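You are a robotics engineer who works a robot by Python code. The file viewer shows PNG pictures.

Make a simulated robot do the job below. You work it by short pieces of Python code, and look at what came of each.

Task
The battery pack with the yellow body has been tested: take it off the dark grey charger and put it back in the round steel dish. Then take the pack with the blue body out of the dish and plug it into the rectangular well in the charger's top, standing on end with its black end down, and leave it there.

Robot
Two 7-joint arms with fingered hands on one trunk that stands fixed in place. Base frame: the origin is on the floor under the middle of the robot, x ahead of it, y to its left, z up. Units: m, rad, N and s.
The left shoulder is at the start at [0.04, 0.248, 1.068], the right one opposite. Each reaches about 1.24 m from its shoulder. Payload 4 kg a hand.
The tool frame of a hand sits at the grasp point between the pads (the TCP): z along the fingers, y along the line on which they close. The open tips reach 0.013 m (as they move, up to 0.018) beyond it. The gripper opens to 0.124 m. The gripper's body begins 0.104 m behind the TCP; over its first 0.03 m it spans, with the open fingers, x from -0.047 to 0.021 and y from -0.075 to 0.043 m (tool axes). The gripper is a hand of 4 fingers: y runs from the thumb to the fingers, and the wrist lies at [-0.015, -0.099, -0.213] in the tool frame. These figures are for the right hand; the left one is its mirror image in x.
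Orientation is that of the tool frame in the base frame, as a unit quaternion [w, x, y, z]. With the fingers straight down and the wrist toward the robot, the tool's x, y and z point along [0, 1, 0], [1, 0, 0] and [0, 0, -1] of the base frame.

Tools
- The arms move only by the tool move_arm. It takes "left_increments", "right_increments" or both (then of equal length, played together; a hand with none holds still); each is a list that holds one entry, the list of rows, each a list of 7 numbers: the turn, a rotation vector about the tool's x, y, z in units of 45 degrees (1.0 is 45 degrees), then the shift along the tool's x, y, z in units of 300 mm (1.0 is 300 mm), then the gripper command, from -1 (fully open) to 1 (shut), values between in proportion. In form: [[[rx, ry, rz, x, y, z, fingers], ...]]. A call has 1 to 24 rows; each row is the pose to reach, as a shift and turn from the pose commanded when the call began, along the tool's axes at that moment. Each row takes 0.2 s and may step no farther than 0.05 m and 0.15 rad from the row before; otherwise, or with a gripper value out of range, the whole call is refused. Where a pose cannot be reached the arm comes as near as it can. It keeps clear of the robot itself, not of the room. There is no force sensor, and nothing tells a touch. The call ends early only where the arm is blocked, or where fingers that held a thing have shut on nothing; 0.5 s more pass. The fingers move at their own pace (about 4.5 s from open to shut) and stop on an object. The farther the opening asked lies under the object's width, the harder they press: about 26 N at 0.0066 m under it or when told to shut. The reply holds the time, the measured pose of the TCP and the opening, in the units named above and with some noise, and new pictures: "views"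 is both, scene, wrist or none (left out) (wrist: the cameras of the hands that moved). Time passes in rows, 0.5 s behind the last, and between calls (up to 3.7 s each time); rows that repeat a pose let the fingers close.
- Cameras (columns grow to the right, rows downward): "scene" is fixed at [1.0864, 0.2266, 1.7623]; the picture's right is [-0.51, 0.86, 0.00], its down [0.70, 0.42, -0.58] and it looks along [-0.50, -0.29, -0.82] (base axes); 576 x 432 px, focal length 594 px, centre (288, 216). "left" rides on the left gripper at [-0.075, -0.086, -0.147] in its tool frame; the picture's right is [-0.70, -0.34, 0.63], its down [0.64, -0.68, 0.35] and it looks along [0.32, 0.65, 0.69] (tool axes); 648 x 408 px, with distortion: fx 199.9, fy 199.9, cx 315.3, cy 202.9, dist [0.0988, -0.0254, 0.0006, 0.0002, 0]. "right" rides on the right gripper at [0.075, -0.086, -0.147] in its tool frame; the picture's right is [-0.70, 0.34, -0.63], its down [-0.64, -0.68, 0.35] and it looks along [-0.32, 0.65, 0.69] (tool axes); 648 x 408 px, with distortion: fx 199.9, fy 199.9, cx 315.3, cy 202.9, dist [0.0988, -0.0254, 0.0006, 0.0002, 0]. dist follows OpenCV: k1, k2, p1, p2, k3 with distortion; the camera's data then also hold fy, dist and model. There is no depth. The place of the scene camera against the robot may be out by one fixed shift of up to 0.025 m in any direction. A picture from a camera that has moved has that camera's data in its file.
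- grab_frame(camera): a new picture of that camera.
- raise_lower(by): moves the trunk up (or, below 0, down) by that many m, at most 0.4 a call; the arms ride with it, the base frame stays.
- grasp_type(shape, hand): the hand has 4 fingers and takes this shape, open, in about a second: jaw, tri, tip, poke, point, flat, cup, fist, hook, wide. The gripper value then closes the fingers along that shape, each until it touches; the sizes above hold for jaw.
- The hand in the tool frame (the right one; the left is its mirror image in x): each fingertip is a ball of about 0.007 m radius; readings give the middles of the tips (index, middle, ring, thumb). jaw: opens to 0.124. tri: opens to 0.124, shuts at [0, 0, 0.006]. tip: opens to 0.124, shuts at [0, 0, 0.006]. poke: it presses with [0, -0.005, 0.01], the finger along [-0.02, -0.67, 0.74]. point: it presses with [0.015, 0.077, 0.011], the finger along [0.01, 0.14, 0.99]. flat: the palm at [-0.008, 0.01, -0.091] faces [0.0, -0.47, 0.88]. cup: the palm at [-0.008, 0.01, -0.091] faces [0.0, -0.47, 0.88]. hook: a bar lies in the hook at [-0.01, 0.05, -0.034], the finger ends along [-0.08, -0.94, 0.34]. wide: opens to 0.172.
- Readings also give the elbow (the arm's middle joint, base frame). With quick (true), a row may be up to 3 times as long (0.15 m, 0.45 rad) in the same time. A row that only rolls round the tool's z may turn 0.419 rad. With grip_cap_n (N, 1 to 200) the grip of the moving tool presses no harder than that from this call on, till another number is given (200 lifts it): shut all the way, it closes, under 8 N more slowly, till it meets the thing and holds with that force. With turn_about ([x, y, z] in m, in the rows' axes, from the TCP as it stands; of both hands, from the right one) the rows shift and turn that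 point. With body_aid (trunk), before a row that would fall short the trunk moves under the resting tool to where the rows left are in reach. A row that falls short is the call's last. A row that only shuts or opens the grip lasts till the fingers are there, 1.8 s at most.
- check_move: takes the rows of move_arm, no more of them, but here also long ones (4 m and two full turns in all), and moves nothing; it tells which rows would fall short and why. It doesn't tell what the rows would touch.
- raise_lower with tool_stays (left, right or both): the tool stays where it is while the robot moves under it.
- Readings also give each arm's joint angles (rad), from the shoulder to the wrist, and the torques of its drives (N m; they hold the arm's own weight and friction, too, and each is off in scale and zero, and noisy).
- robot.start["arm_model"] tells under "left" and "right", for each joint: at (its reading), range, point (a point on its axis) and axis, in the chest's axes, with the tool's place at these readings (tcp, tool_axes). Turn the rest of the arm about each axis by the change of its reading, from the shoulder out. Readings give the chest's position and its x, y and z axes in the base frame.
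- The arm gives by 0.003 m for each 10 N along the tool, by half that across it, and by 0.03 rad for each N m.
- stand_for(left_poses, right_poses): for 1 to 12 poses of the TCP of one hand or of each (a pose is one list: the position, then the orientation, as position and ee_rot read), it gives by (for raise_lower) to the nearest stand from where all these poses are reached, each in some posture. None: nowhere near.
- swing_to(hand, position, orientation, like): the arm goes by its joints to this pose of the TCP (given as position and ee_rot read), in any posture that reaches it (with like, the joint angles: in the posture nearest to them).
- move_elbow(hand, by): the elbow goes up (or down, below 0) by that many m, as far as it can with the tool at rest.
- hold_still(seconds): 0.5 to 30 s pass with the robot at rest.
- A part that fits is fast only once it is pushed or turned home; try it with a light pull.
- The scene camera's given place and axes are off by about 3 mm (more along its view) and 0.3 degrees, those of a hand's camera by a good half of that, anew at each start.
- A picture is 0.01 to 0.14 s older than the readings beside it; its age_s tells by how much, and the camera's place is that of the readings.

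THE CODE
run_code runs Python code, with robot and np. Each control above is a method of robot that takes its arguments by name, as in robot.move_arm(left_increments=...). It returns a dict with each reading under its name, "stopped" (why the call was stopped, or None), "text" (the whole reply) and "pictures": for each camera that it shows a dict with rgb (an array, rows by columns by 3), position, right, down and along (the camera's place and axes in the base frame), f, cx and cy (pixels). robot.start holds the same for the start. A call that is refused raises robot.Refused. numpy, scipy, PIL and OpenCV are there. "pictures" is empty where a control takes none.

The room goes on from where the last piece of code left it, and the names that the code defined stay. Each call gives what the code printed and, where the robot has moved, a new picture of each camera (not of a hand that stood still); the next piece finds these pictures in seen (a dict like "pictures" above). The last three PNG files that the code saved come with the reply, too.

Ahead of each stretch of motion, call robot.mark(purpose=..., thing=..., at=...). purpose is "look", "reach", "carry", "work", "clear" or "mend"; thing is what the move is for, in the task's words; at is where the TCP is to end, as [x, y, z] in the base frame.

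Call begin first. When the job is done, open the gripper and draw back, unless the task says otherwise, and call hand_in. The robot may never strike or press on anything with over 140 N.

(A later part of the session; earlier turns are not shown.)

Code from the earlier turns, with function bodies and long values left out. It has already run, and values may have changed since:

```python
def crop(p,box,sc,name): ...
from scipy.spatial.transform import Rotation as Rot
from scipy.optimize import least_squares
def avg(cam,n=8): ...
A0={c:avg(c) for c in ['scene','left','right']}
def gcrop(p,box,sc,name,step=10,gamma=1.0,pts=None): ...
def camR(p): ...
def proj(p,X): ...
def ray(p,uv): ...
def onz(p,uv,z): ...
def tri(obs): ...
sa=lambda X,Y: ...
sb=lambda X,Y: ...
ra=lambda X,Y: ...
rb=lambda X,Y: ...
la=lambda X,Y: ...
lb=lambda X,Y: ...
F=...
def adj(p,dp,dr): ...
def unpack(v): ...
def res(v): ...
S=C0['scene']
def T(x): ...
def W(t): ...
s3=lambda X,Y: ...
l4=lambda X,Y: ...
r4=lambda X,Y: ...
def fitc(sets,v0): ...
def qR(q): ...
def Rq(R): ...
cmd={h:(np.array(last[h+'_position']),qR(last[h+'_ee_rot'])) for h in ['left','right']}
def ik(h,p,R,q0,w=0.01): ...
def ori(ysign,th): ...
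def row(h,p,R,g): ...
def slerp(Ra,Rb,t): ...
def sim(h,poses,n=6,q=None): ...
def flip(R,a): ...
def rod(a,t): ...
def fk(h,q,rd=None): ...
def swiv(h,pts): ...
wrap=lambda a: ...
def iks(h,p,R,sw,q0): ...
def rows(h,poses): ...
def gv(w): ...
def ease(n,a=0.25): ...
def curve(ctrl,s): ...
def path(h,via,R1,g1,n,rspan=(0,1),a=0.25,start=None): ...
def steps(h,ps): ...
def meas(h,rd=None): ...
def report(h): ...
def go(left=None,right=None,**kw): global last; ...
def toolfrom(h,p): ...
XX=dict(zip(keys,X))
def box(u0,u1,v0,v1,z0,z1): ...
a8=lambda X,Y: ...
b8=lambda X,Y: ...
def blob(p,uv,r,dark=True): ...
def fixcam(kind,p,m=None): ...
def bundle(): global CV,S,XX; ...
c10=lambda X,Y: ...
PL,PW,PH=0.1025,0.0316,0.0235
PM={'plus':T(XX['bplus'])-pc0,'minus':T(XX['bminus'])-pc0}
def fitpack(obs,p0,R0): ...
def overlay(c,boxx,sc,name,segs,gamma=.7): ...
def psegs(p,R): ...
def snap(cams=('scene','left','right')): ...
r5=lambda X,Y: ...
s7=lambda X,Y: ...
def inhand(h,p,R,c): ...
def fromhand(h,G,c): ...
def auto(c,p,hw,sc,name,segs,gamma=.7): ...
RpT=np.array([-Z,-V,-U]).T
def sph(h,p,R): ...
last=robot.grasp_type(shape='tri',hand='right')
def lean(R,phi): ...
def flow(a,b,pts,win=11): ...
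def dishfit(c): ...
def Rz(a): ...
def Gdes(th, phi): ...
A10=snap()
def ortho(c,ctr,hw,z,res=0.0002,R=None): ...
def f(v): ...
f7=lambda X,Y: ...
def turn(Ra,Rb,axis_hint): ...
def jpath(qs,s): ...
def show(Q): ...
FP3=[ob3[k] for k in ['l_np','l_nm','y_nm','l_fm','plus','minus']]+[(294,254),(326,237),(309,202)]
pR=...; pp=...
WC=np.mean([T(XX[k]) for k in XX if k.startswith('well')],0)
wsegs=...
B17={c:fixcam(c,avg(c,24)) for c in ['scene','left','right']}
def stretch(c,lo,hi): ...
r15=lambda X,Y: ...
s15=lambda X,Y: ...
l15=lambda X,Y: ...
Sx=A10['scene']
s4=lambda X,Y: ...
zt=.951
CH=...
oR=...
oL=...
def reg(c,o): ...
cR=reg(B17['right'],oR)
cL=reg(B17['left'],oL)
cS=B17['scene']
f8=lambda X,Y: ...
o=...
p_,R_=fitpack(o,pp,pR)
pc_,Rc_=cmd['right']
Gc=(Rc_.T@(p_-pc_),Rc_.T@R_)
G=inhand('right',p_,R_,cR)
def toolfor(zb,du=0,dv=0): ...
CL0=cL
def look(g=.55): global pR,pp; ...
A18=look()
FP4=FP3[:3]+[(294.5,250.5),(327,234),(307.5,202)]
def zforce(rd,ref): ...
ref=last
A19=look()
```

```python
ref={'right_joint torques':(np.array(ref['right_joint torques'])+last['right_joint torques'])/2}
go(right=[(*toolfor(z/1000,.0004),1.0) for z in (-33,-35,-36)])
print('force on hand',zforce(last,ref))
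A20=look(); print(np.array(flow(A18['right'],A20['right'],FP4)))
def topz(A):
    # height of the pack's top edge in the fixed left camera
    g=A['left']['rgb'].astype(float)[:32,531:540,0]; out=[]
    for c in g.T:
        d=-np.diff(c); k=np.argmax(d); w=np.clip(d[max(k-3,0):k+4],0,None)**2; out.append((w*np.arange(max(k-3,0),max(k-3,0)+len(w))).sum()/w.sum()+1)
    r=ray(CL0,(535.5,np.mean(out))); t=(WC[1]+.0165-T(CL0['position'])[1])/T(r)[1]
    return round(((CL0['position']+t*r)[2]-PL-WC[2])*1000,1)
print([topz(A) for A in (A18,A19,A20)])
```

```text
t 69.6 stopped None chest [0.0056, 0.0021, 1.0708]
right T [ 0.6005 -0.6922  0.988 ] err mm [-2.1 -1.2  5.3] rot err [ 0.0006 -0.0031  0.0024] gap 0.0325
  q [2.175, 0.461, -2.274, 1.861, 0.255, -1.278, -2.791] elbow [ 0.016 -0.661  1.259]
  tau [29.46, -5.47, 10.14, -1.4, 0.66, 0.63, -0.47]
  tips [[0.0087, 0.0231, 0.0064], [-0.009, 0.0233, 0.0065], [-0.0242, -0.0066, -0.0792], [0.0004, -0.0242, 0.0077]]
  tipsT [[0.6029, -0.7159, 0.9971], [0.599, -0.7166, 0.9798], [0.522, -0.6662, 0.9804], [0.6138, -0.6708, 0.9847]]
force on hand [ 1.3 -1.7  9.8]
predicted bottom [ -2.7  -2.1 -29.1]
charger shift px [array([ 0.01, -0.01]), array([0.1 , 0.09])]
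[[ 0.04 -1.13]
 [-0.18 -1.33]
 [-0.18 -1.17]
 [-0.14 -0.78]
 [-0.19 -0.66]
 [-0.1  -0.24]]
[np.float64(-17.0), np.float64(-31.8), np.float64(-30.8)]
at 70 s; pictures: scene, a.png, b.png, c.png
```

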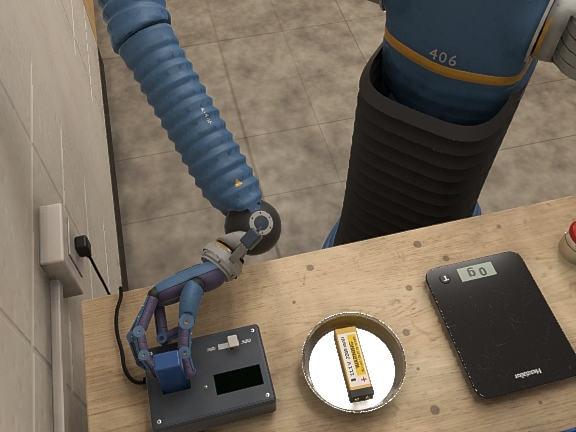

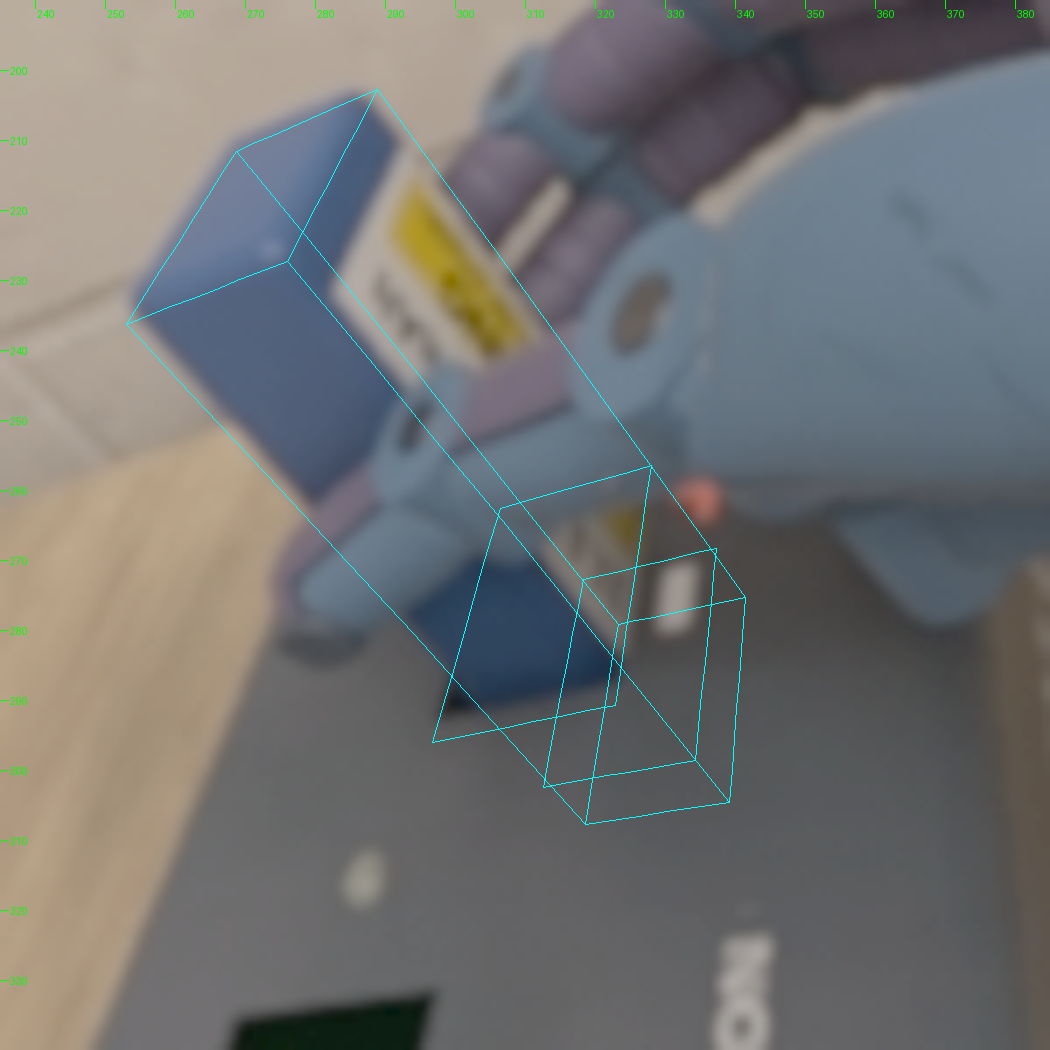

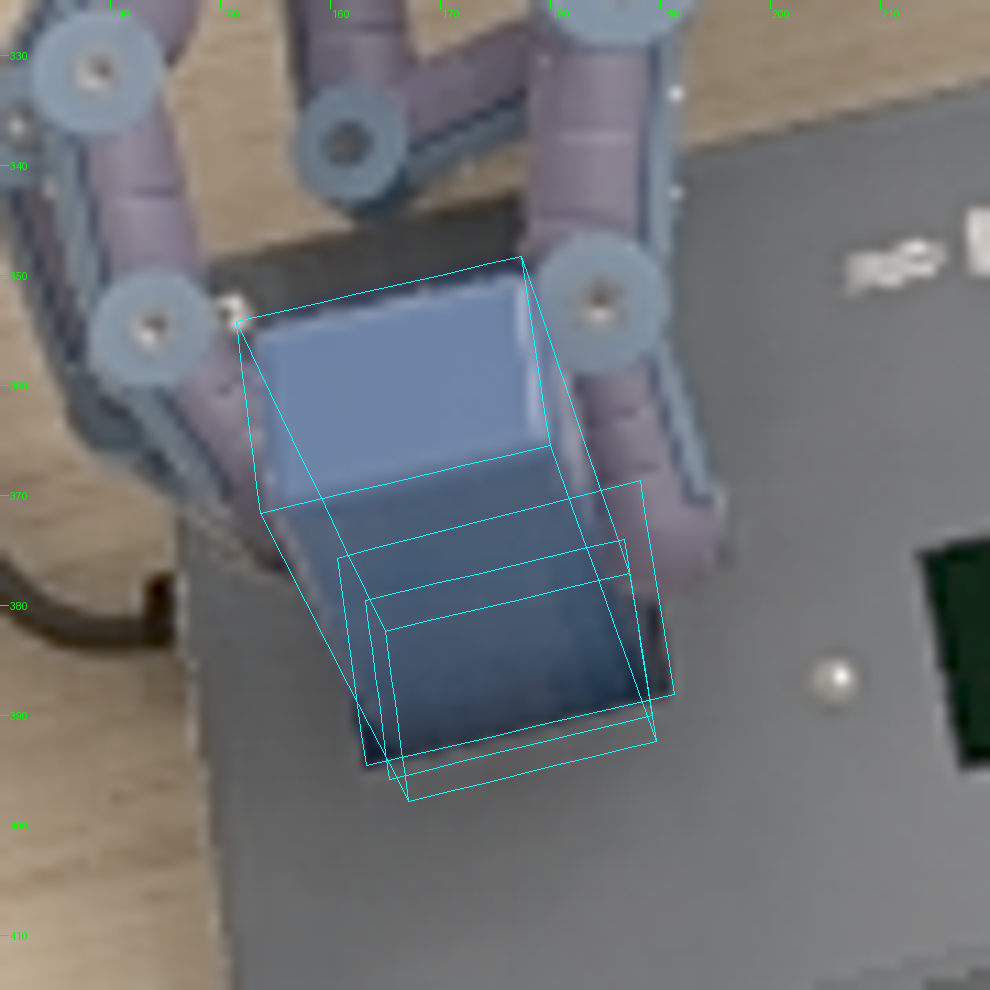

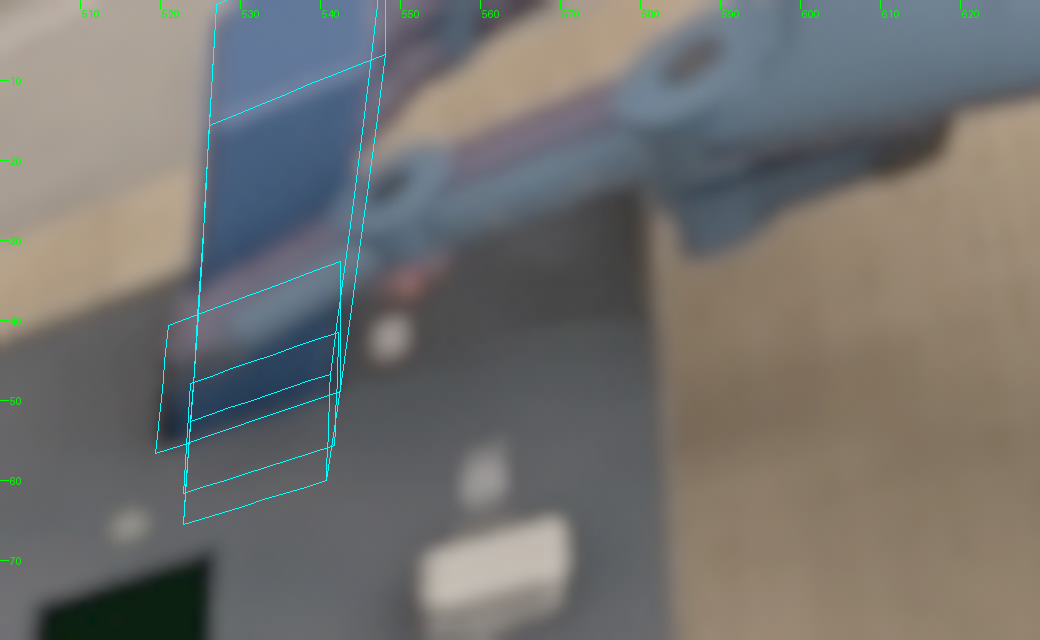

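```python
go(right=[(*toolfor(z/1000,du/1000,dv/1000),1.0) for z,du,dv in ((-38,2.2,.6),(-40,3.4,1),(-41,3.8,1.2))])
print('force on hand',zforce(last,ref))
A21=look(); print(np.array(flow(A18['right'],A21['right'],FP4)),topz(A21))
```

```text
t 70.6 stopped None chest [0.0055, 0.0019, 1.0719]
right T [ 0.6035 -0.6912  0.9862] err mm [-2.5 -1.4  8.5] rot err [-0.0081 -0.0065  0.0003] gap 0.032
  q [2.168, 0.454, -2.274, 1.852, 0.251, -1.281, -2.789] elbow [ 0.022 -0.659  1.257]
  tau [21.28, -8.83, 6.71, 1.17, 2.63, 2.47, -0.98]
  tips [[0.01, 0.0244, 0.0056], [-0.0077, 0.0237, 0.0056], [-0.0242, -0.0066, -0.0792], [0.0022, -0.0223, 0.0077]]
  tipsT [[0.605, -0.7158, 0.9971], [0.6013, -0.7158, 0.9797], [0.5251, -0.6651, 0.9781], [0.6168, -0.6716, 0.9847]]
force on hand [-2.9 -1.8 20.9]
predicted bottom [  1.6  -1.9 -30. ]
charger shift px [array([-0.1,  0.2]), array([0.12, 0.14])]
[[-1.44 -2.17]
 [-1.8  -2.89]
 [-1.69 -2.53]
 [-0.88 -2.03]
 [-0.47 -1.58]
 [-0.34 -0.75]] -30.7
at 71 s; pictures: scene, a.png, b.png, c.png
```

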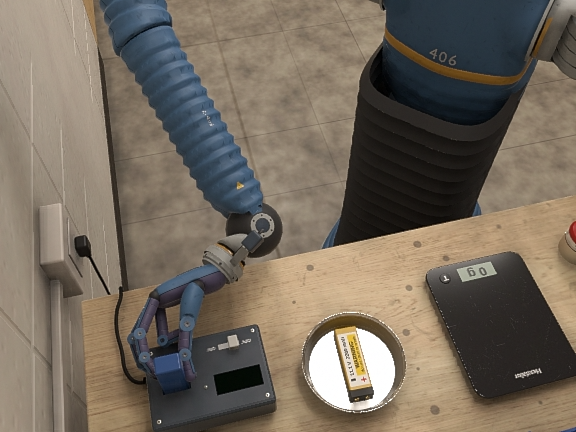

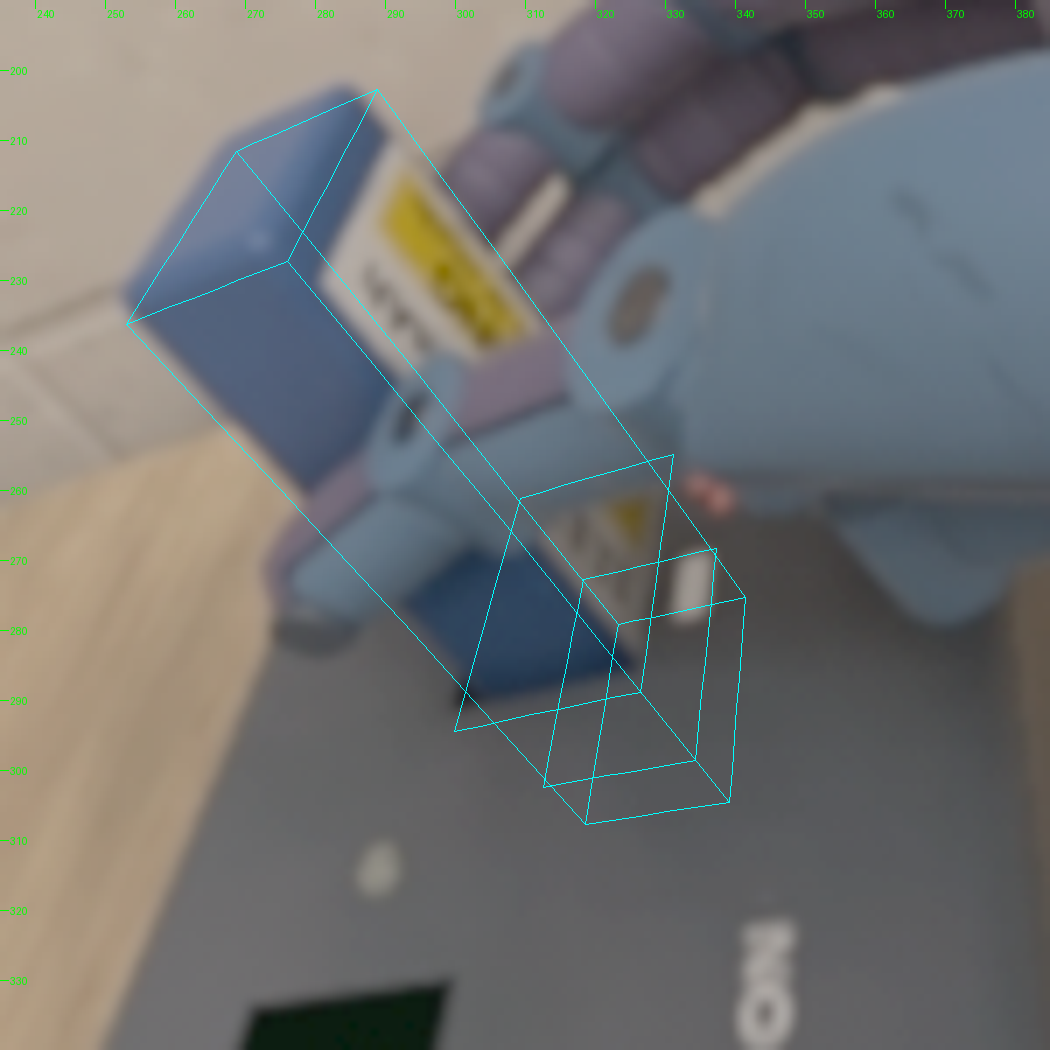

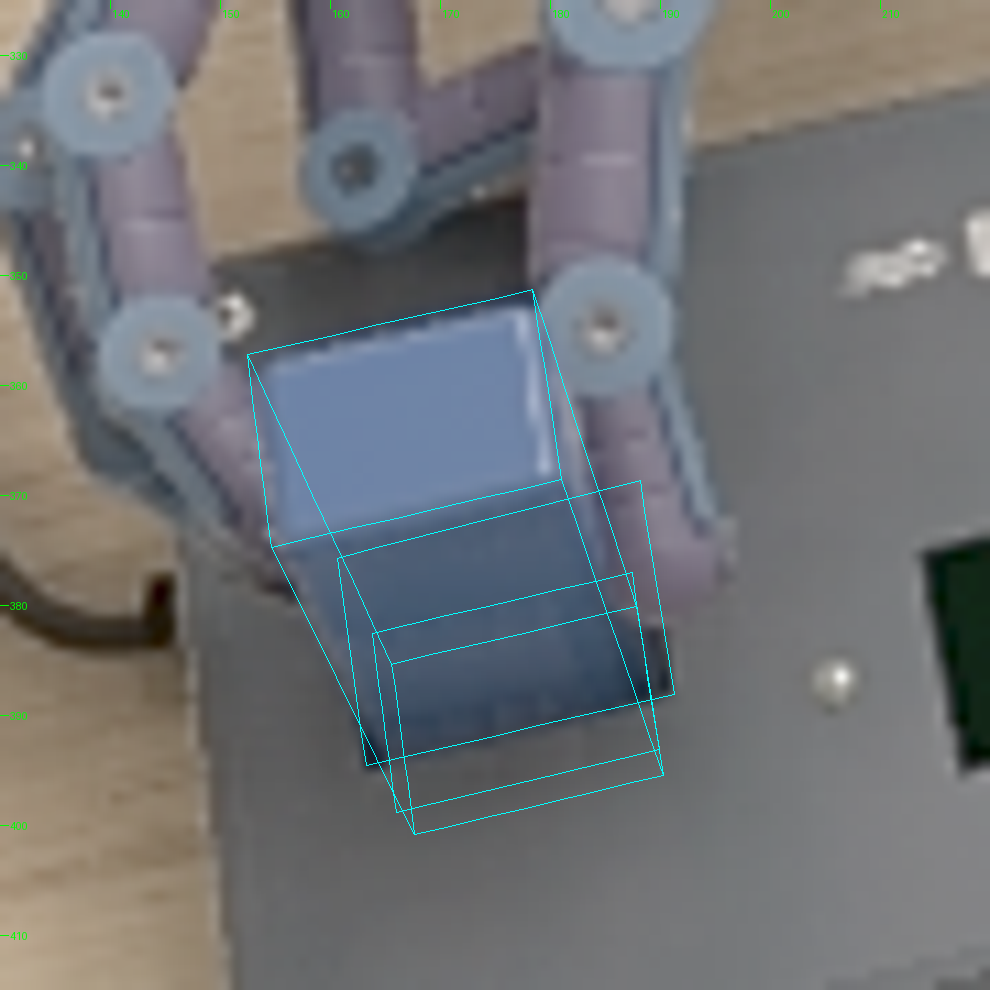

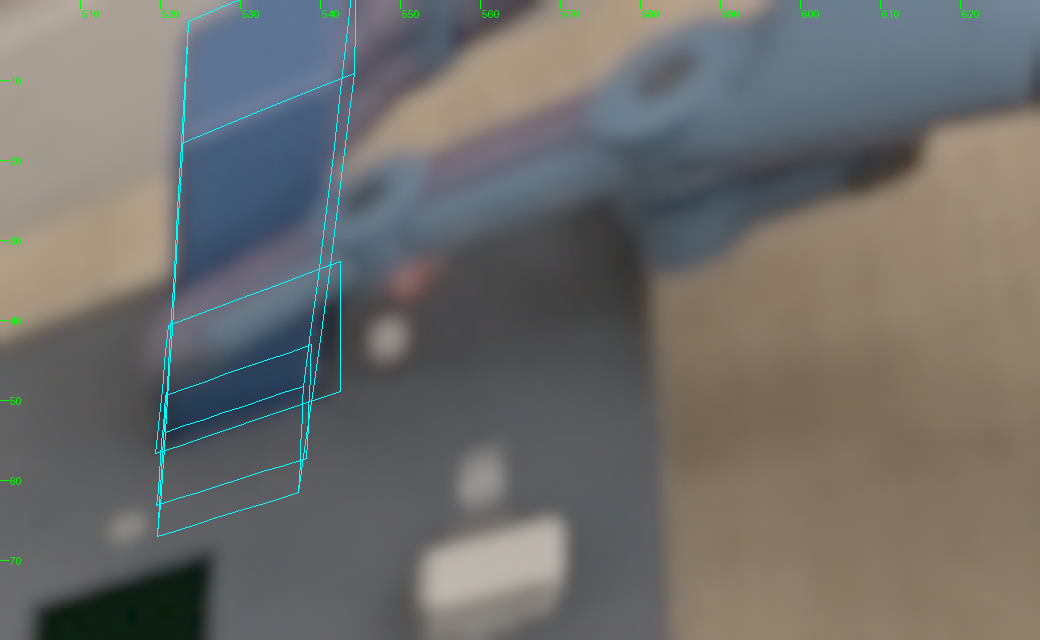

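```python
robot.mark(purpose='work',thing='the pack with the blue body',at=[float(x) for x in toolfor(-.028,.0006,.0004)[0]])
go(right=[(*toolfor(z/1000,du/1000,dv/1000),1.0) for z,du,dv in ((-38,2.6,1),(-34,1.4,.6),(-31,.6,.4),(-29,.6,.4),(-28,.6,.4))])
print('force on hand',zforce(last,ref))
A22=look(); print(np.array(flow(A18['right'],A22['right'],FP4)),topz(A22))
for A in (A19,A20,A21,A22): print(np.round(blob(A['right'],(289,316),7,False),2),np.round(blob(A['scene'],(185,353),4,False),2))
```

```text
t 71.9 stopped None chest [0.0077, 0.0015, 1.0724]
right T [ 0.6008 -0.6914  0.9914] err mm [-2.1 -0.8  0.7] rot err [0.0034 0.0018 0.002 ] gap 0.0329
  q [2.182, 0.463, -2.271, 1.864, 0.265, -1.276, -2.8] elbow [ 0.016 -0.66   1.262]
  tau [36.77, -4.3, 14.28, -4.68, -1.45, -0.37, -0.16]
  tips [[0.01, 0.0244, 0.0056], [-0.0074, 0.0241, 0.0058], [-0.0242, -0.0066, -0.0792], [0.0003, -0.0227, 0.0091]]
  tipsT [[0.6024, -0.7162, 1.002], [0.5986, -0.7164, 0.985], [0.5222, -0.6653, 0.9843], [0.6149, -0.6718, 0.9879]]
force on hand [-1.  -0.5  0.4]
predicted bottom [ -2.4  -0.4 -26. ]
charger shift px [array([-0.03,  0.1 ]), array([0.06, 0.19])]
[[-0.71 -0.72]
 [-0.09 -0.75]
 [-0.26 -0.66]
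 [ 0.33 -0.57]
 [ 0.17 -0.15]
 [-0.67 -0.54]] -30.3
[289.39 316.09] [185.14 354.5 ]
[286.91 315.9 ] [184.5 353.5]
[289.05 314.33] [184.51 355.5 ]
[290.87 317.17] [184.89 353.43]
at 72 s; pictures: scene, right, a.png, b.png, c.png
```

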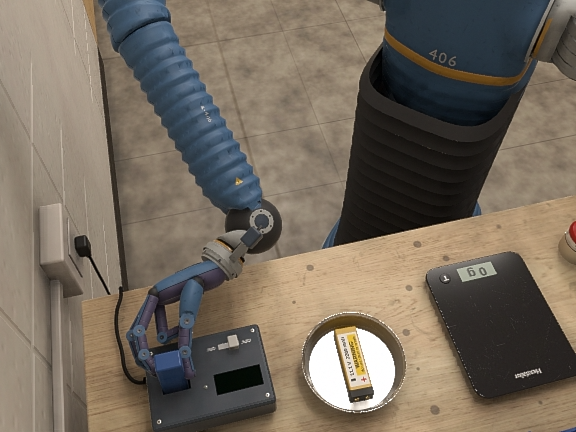

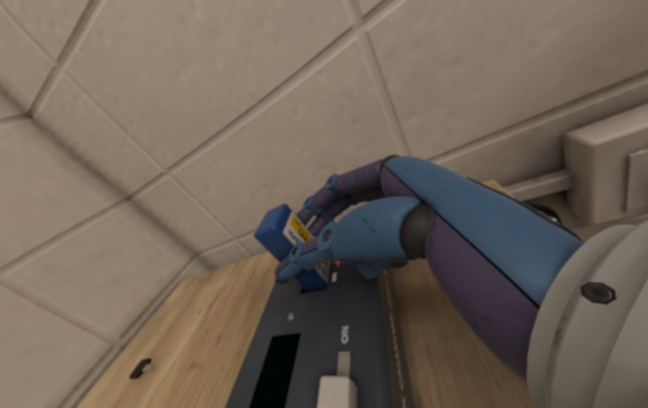

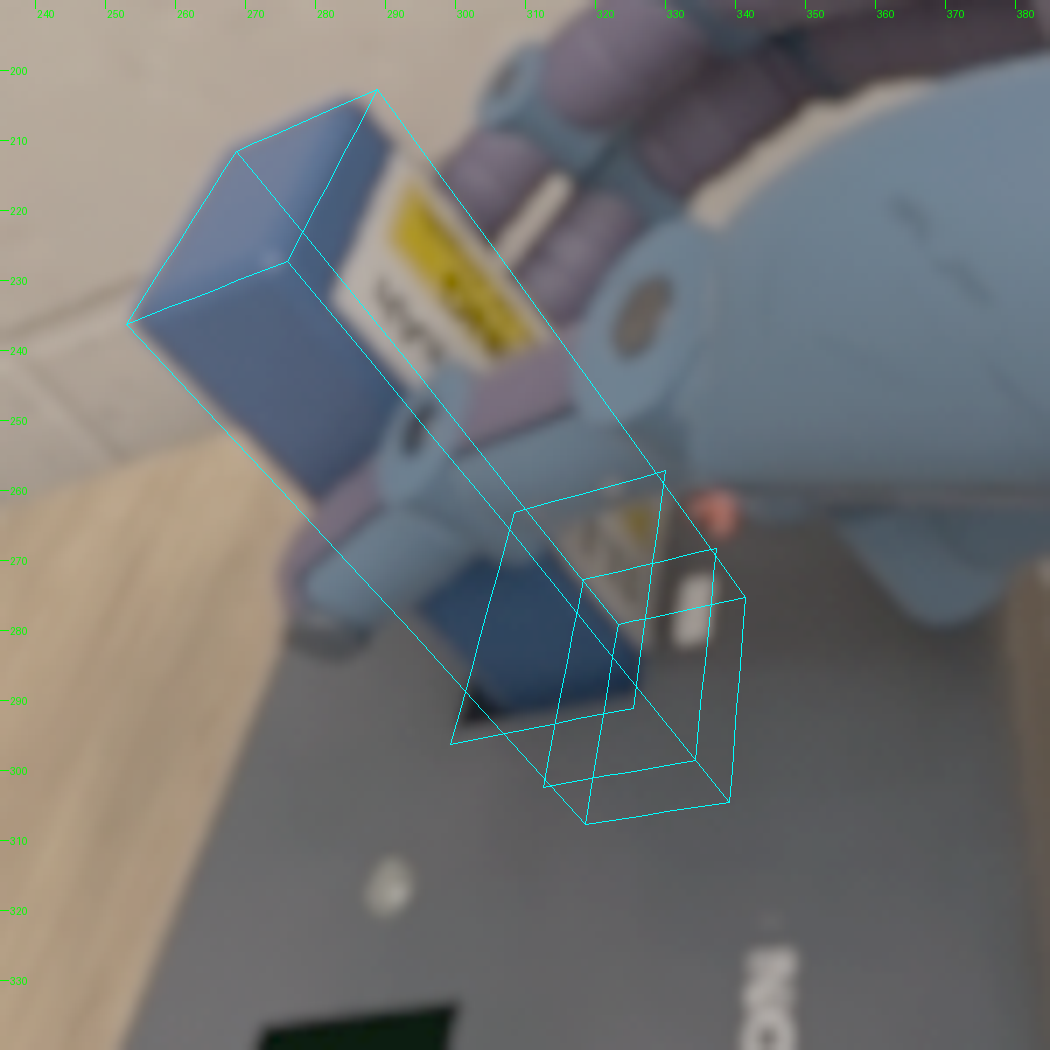

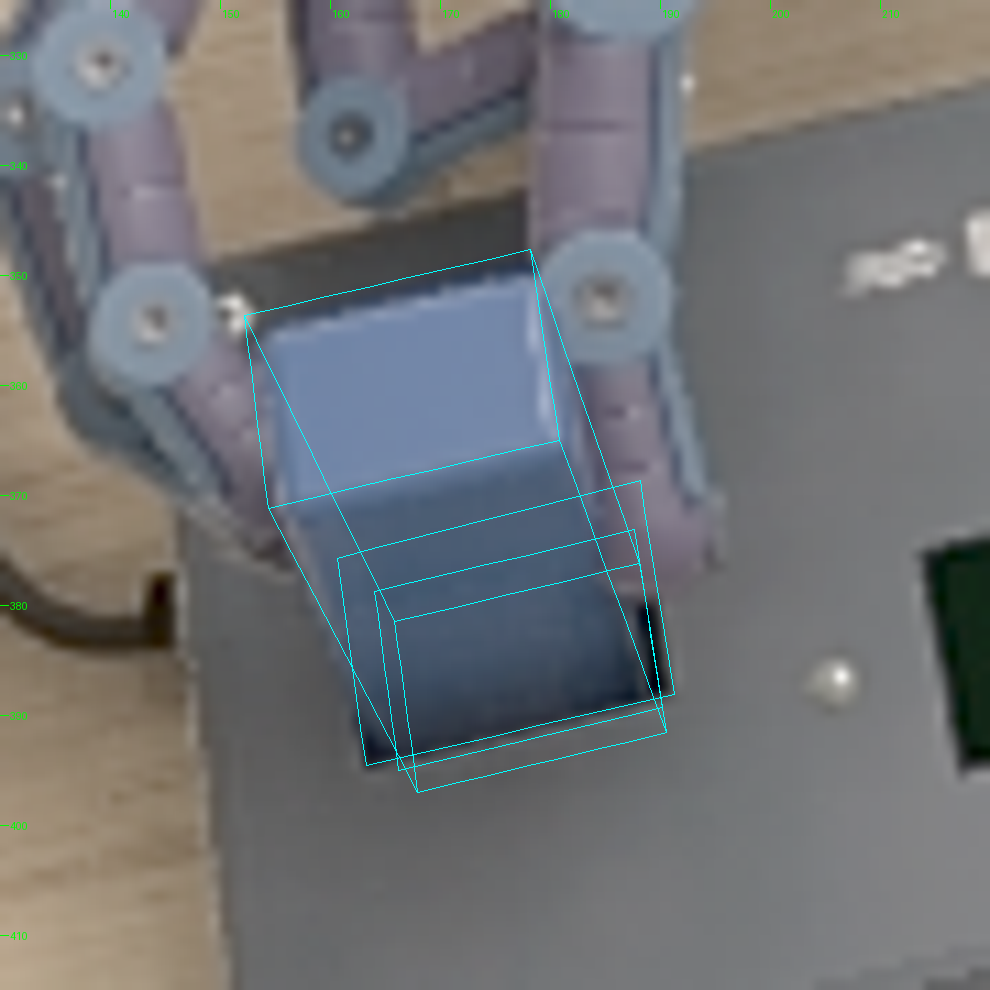

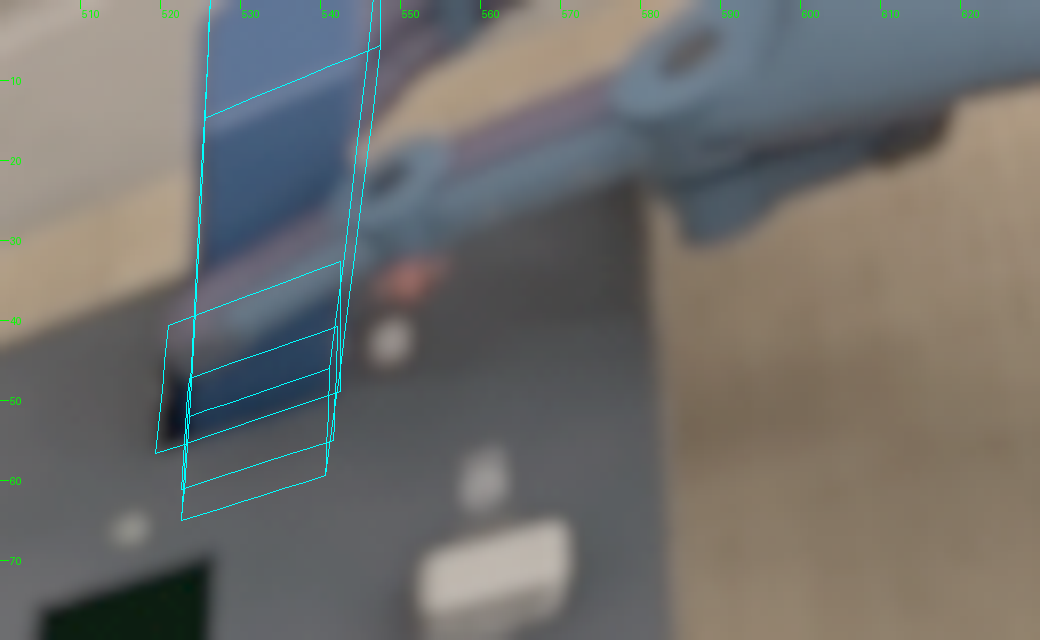

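```python
go(right=[(*toolfor(z/1000,du/1000,dv/1000),1.0) for z,du,dv in ((-26,1.4,.7),(-24,2,1))])
print('force on hand',zforce(last,ref))
A23=look(); print(np.array(flow(A18['right'],A23['right'],FP4)),topz(A23))
gcrop(stretch(A10['scene'],0,100),(152,360,198,402),22,'c.png',gamma=.7)
for z in (.917,.919,.921,.923): print(z-zt,proj(S,W([.5944,-.7138,z]))[0],proj(S,W([.5944,-.6753,z]))[0])
```

```text
t 72.7 stopped None chest [0.0077, 0.0015, 1.0725]
right T [ 0.6026 -0.691   0.9951] err mm [-1.7 -1.   0.4] rot err [-0.0004  0.0007  0.0024] gap 0.0326
  q [2.185, 0.461, -2.269, 1.862, 0.271, -1.274, -2.803] elbow [ 0.017 -0.659  1.266]
  tau [35.98, -5.54, 14.25, -4.94, -1.28, -0.57, -0.17]
  tips [[0.01, 0.0244, 0.0056], [-0.0074, 0.0241, 0.0058], [-0.0242, -0.0066, -0.0792], [0.0008, -0.0229, 0.0079]]
  tipsT [[0.6042, -0.7157, 1.0058], [0.6005, -0.716, 0.9887], [0.524, -0.665, 0.9878], [0.6158, -0.6709, 0.9922]]
force on hand [-0.9 -0.3  0.7]
predicted bottom [ -0.9  -0.5 -21.3]
charger shift px [array([-0.04,  0.1 ]), array([0.07, 0.21])]
[[-0.64 -0.84]
 [-0.21 -1.35]
 [-0.4  -1.15]
 [ 0.12 -1.31]
 [-0.03 -0.65]
 [-0.61 -0.62]] -24.9
-0.03399999999999992 [164.6168 383.6547] [191.1804 377.3442]
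-0.03199999999999992 [164.3848 383.1742] [191.0005 376.8548]
-0.029999999999999916 [164.1519 382.6918] [190.8199 376.3634]
-0.027999999999999914 [163.9181 382.2076] [190.6386 375.8702]
at 73 s; pictures: scene, right, a.png, b.png, c.png
```

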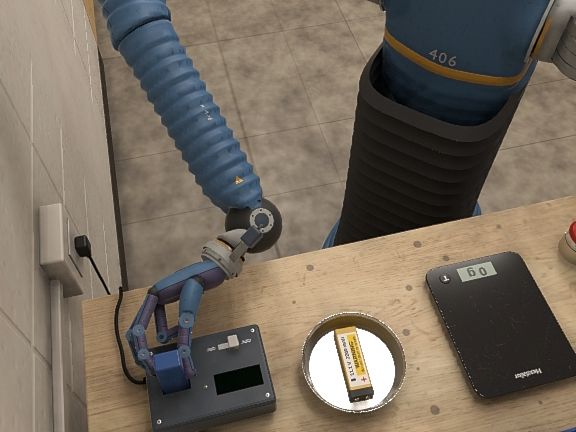

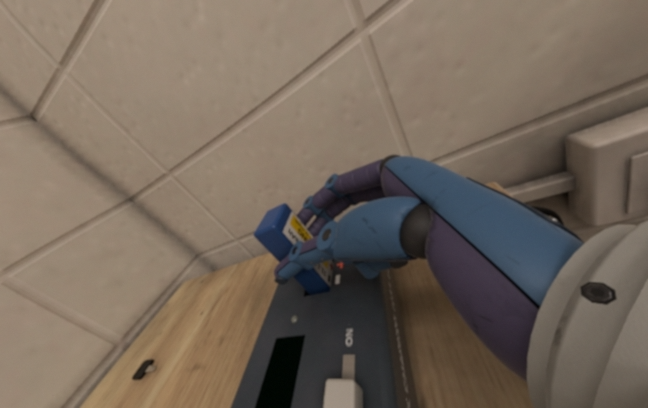

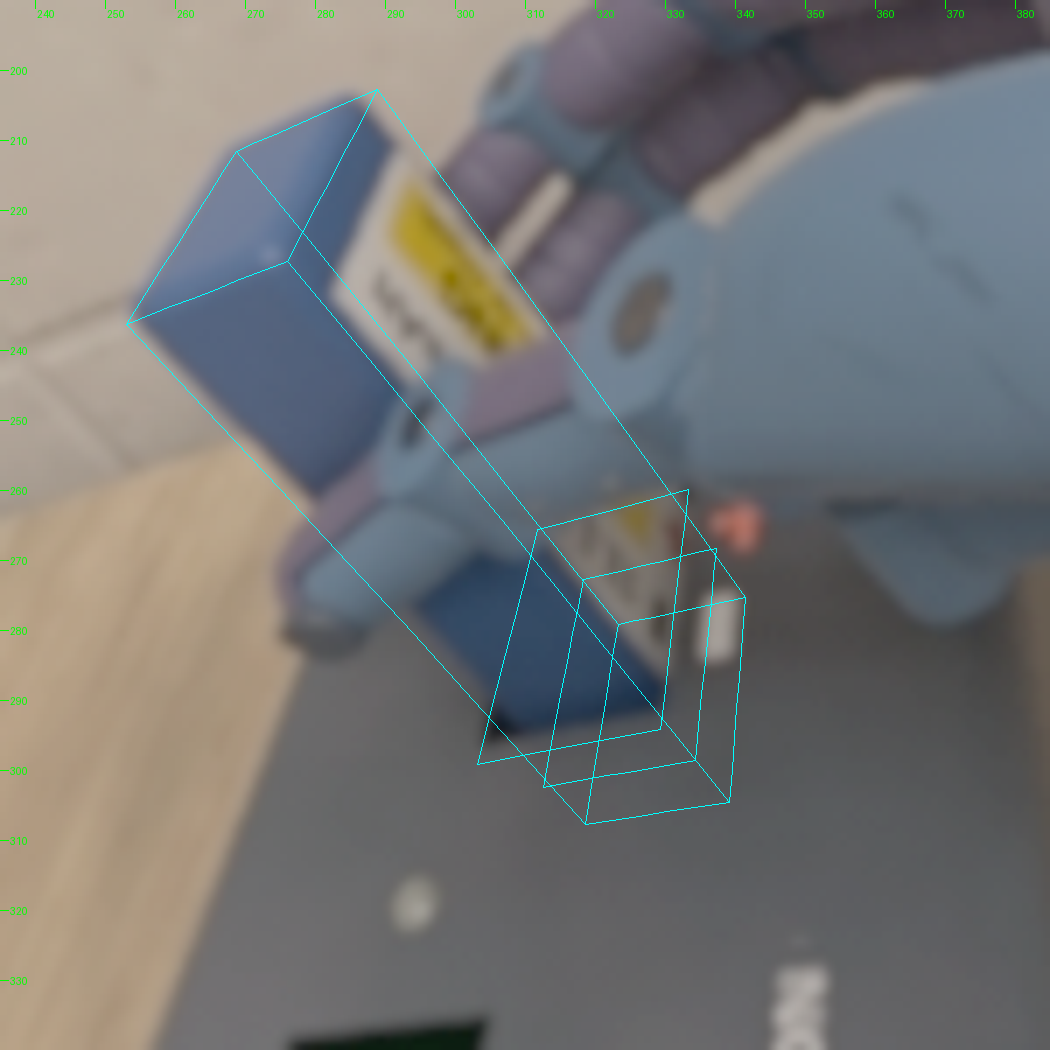

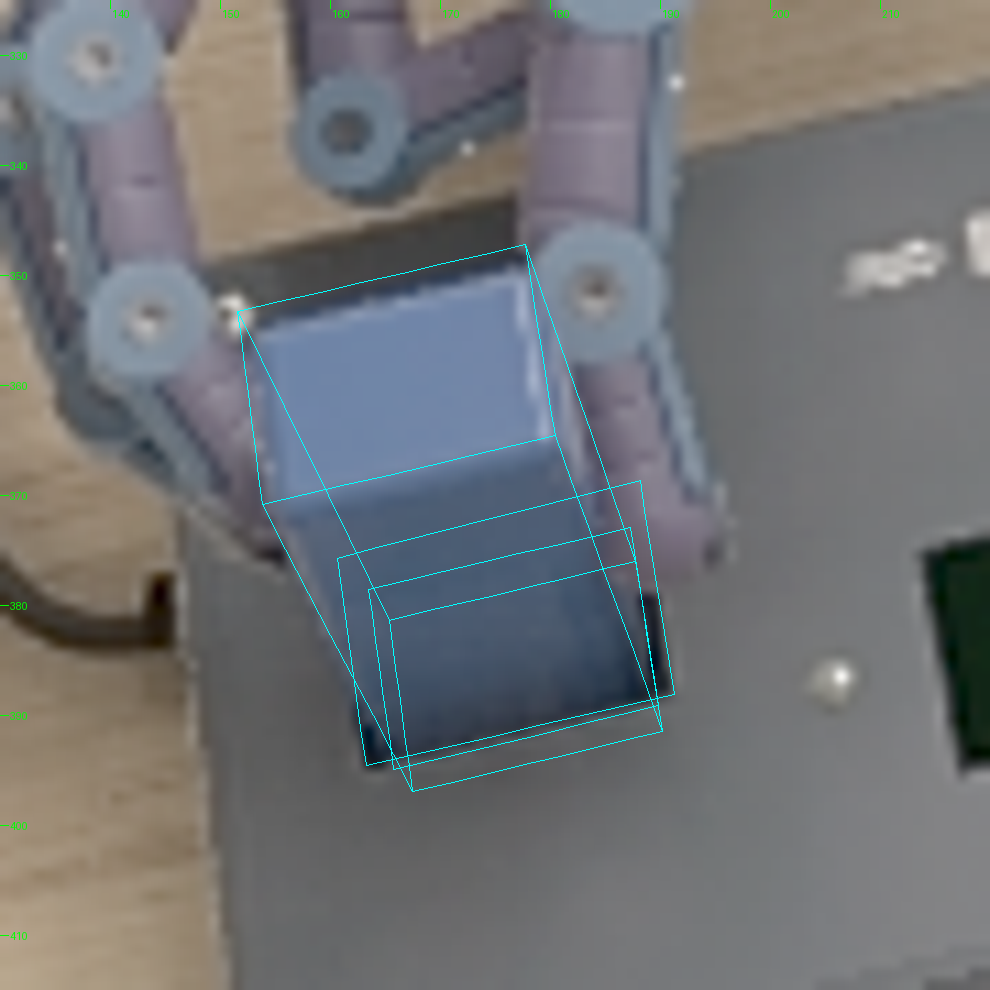

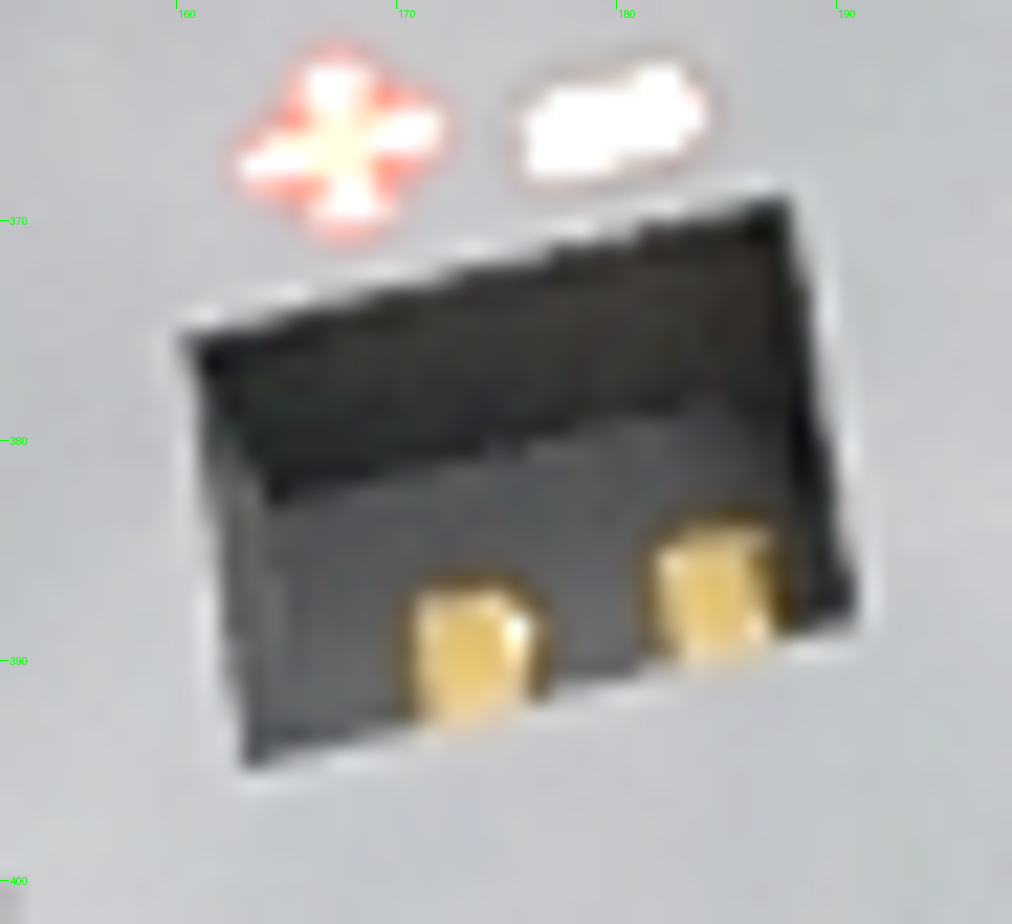

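```python
robot.mark(purpose='work',thing='the pack with the blue body',at=[float(x) for x in toolfor(.009,.002,.001)[0]])
go(right=[(*toolfor(z/1000,.002,.001),1.0) for z in (-20,-13,-5,2,7,9)])
B24={c:fixcam(c,avg(c,24)) for c in ['scene','left','right']}
gcrop(stretch(B24['right'],0,90),(300,258,370,328),15,'a.png',gamma=.55)
gcrop(stretch(B24['scene'],0,120),(140,330,210,400),15,'b.png',gamma=.7)
gcrop(stretch(B24['left'],0,110),(500,0,570,70),15,'c.png',gamma=.55)
print(np.array(flow(B17['right'],B24['right'],FP3[:3]+[r15(465,161),r15(423,337)]+[oR[k] for k in ['plus','minus','led','dnR','dfR']])))
```

```text
t 74.2 stopped None chest [0.0077, 0.0015, 1.0725]
right T [ 0.6027 -0.6909  1.0286] err mm [-1.6 -0.9  0.9] rot err [-0.0004  0.0007  0.0024] gap 0.0309
  q [2.227, 0.469, -2.253, 1.866, 0.312, -1.257, -2.838] elbow [ 0.006 -0.656  1.28 ]
  tau [37.03, -3.47, 13.6, -4.21, -1.39, -0.53, -0.09]
  tips [[0.0071, 0.0246, 0.006], [-0.0096, 0.0247, 0.0058], [-0.0242, -0.0066, -0.0792], [0.0021, -0.0216, 0.007]]
  tipsT [[0.6039, -0.716, 1.0364], [0.5999, -0.7165, 1.0202], [0.5241, -0.6649, 1.0213], [0.615, -0.6718, 1.0273]]
[[ 0.31 -1.1 ]
 [-0.11 -2.98]
 [-0.11 -2.27]
 [ 0.75 -0.27]
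 [ 0.56 -0.59]
 [ 1.38 -1.17]
 [ 1.33 -1.25]
 [ 0.64 -1.07]
 [ 0.7  -0.81]
 [ 0.3  -0.72]]
at 74 s; pictures: scene, right, a.png, b.png, c.png
```

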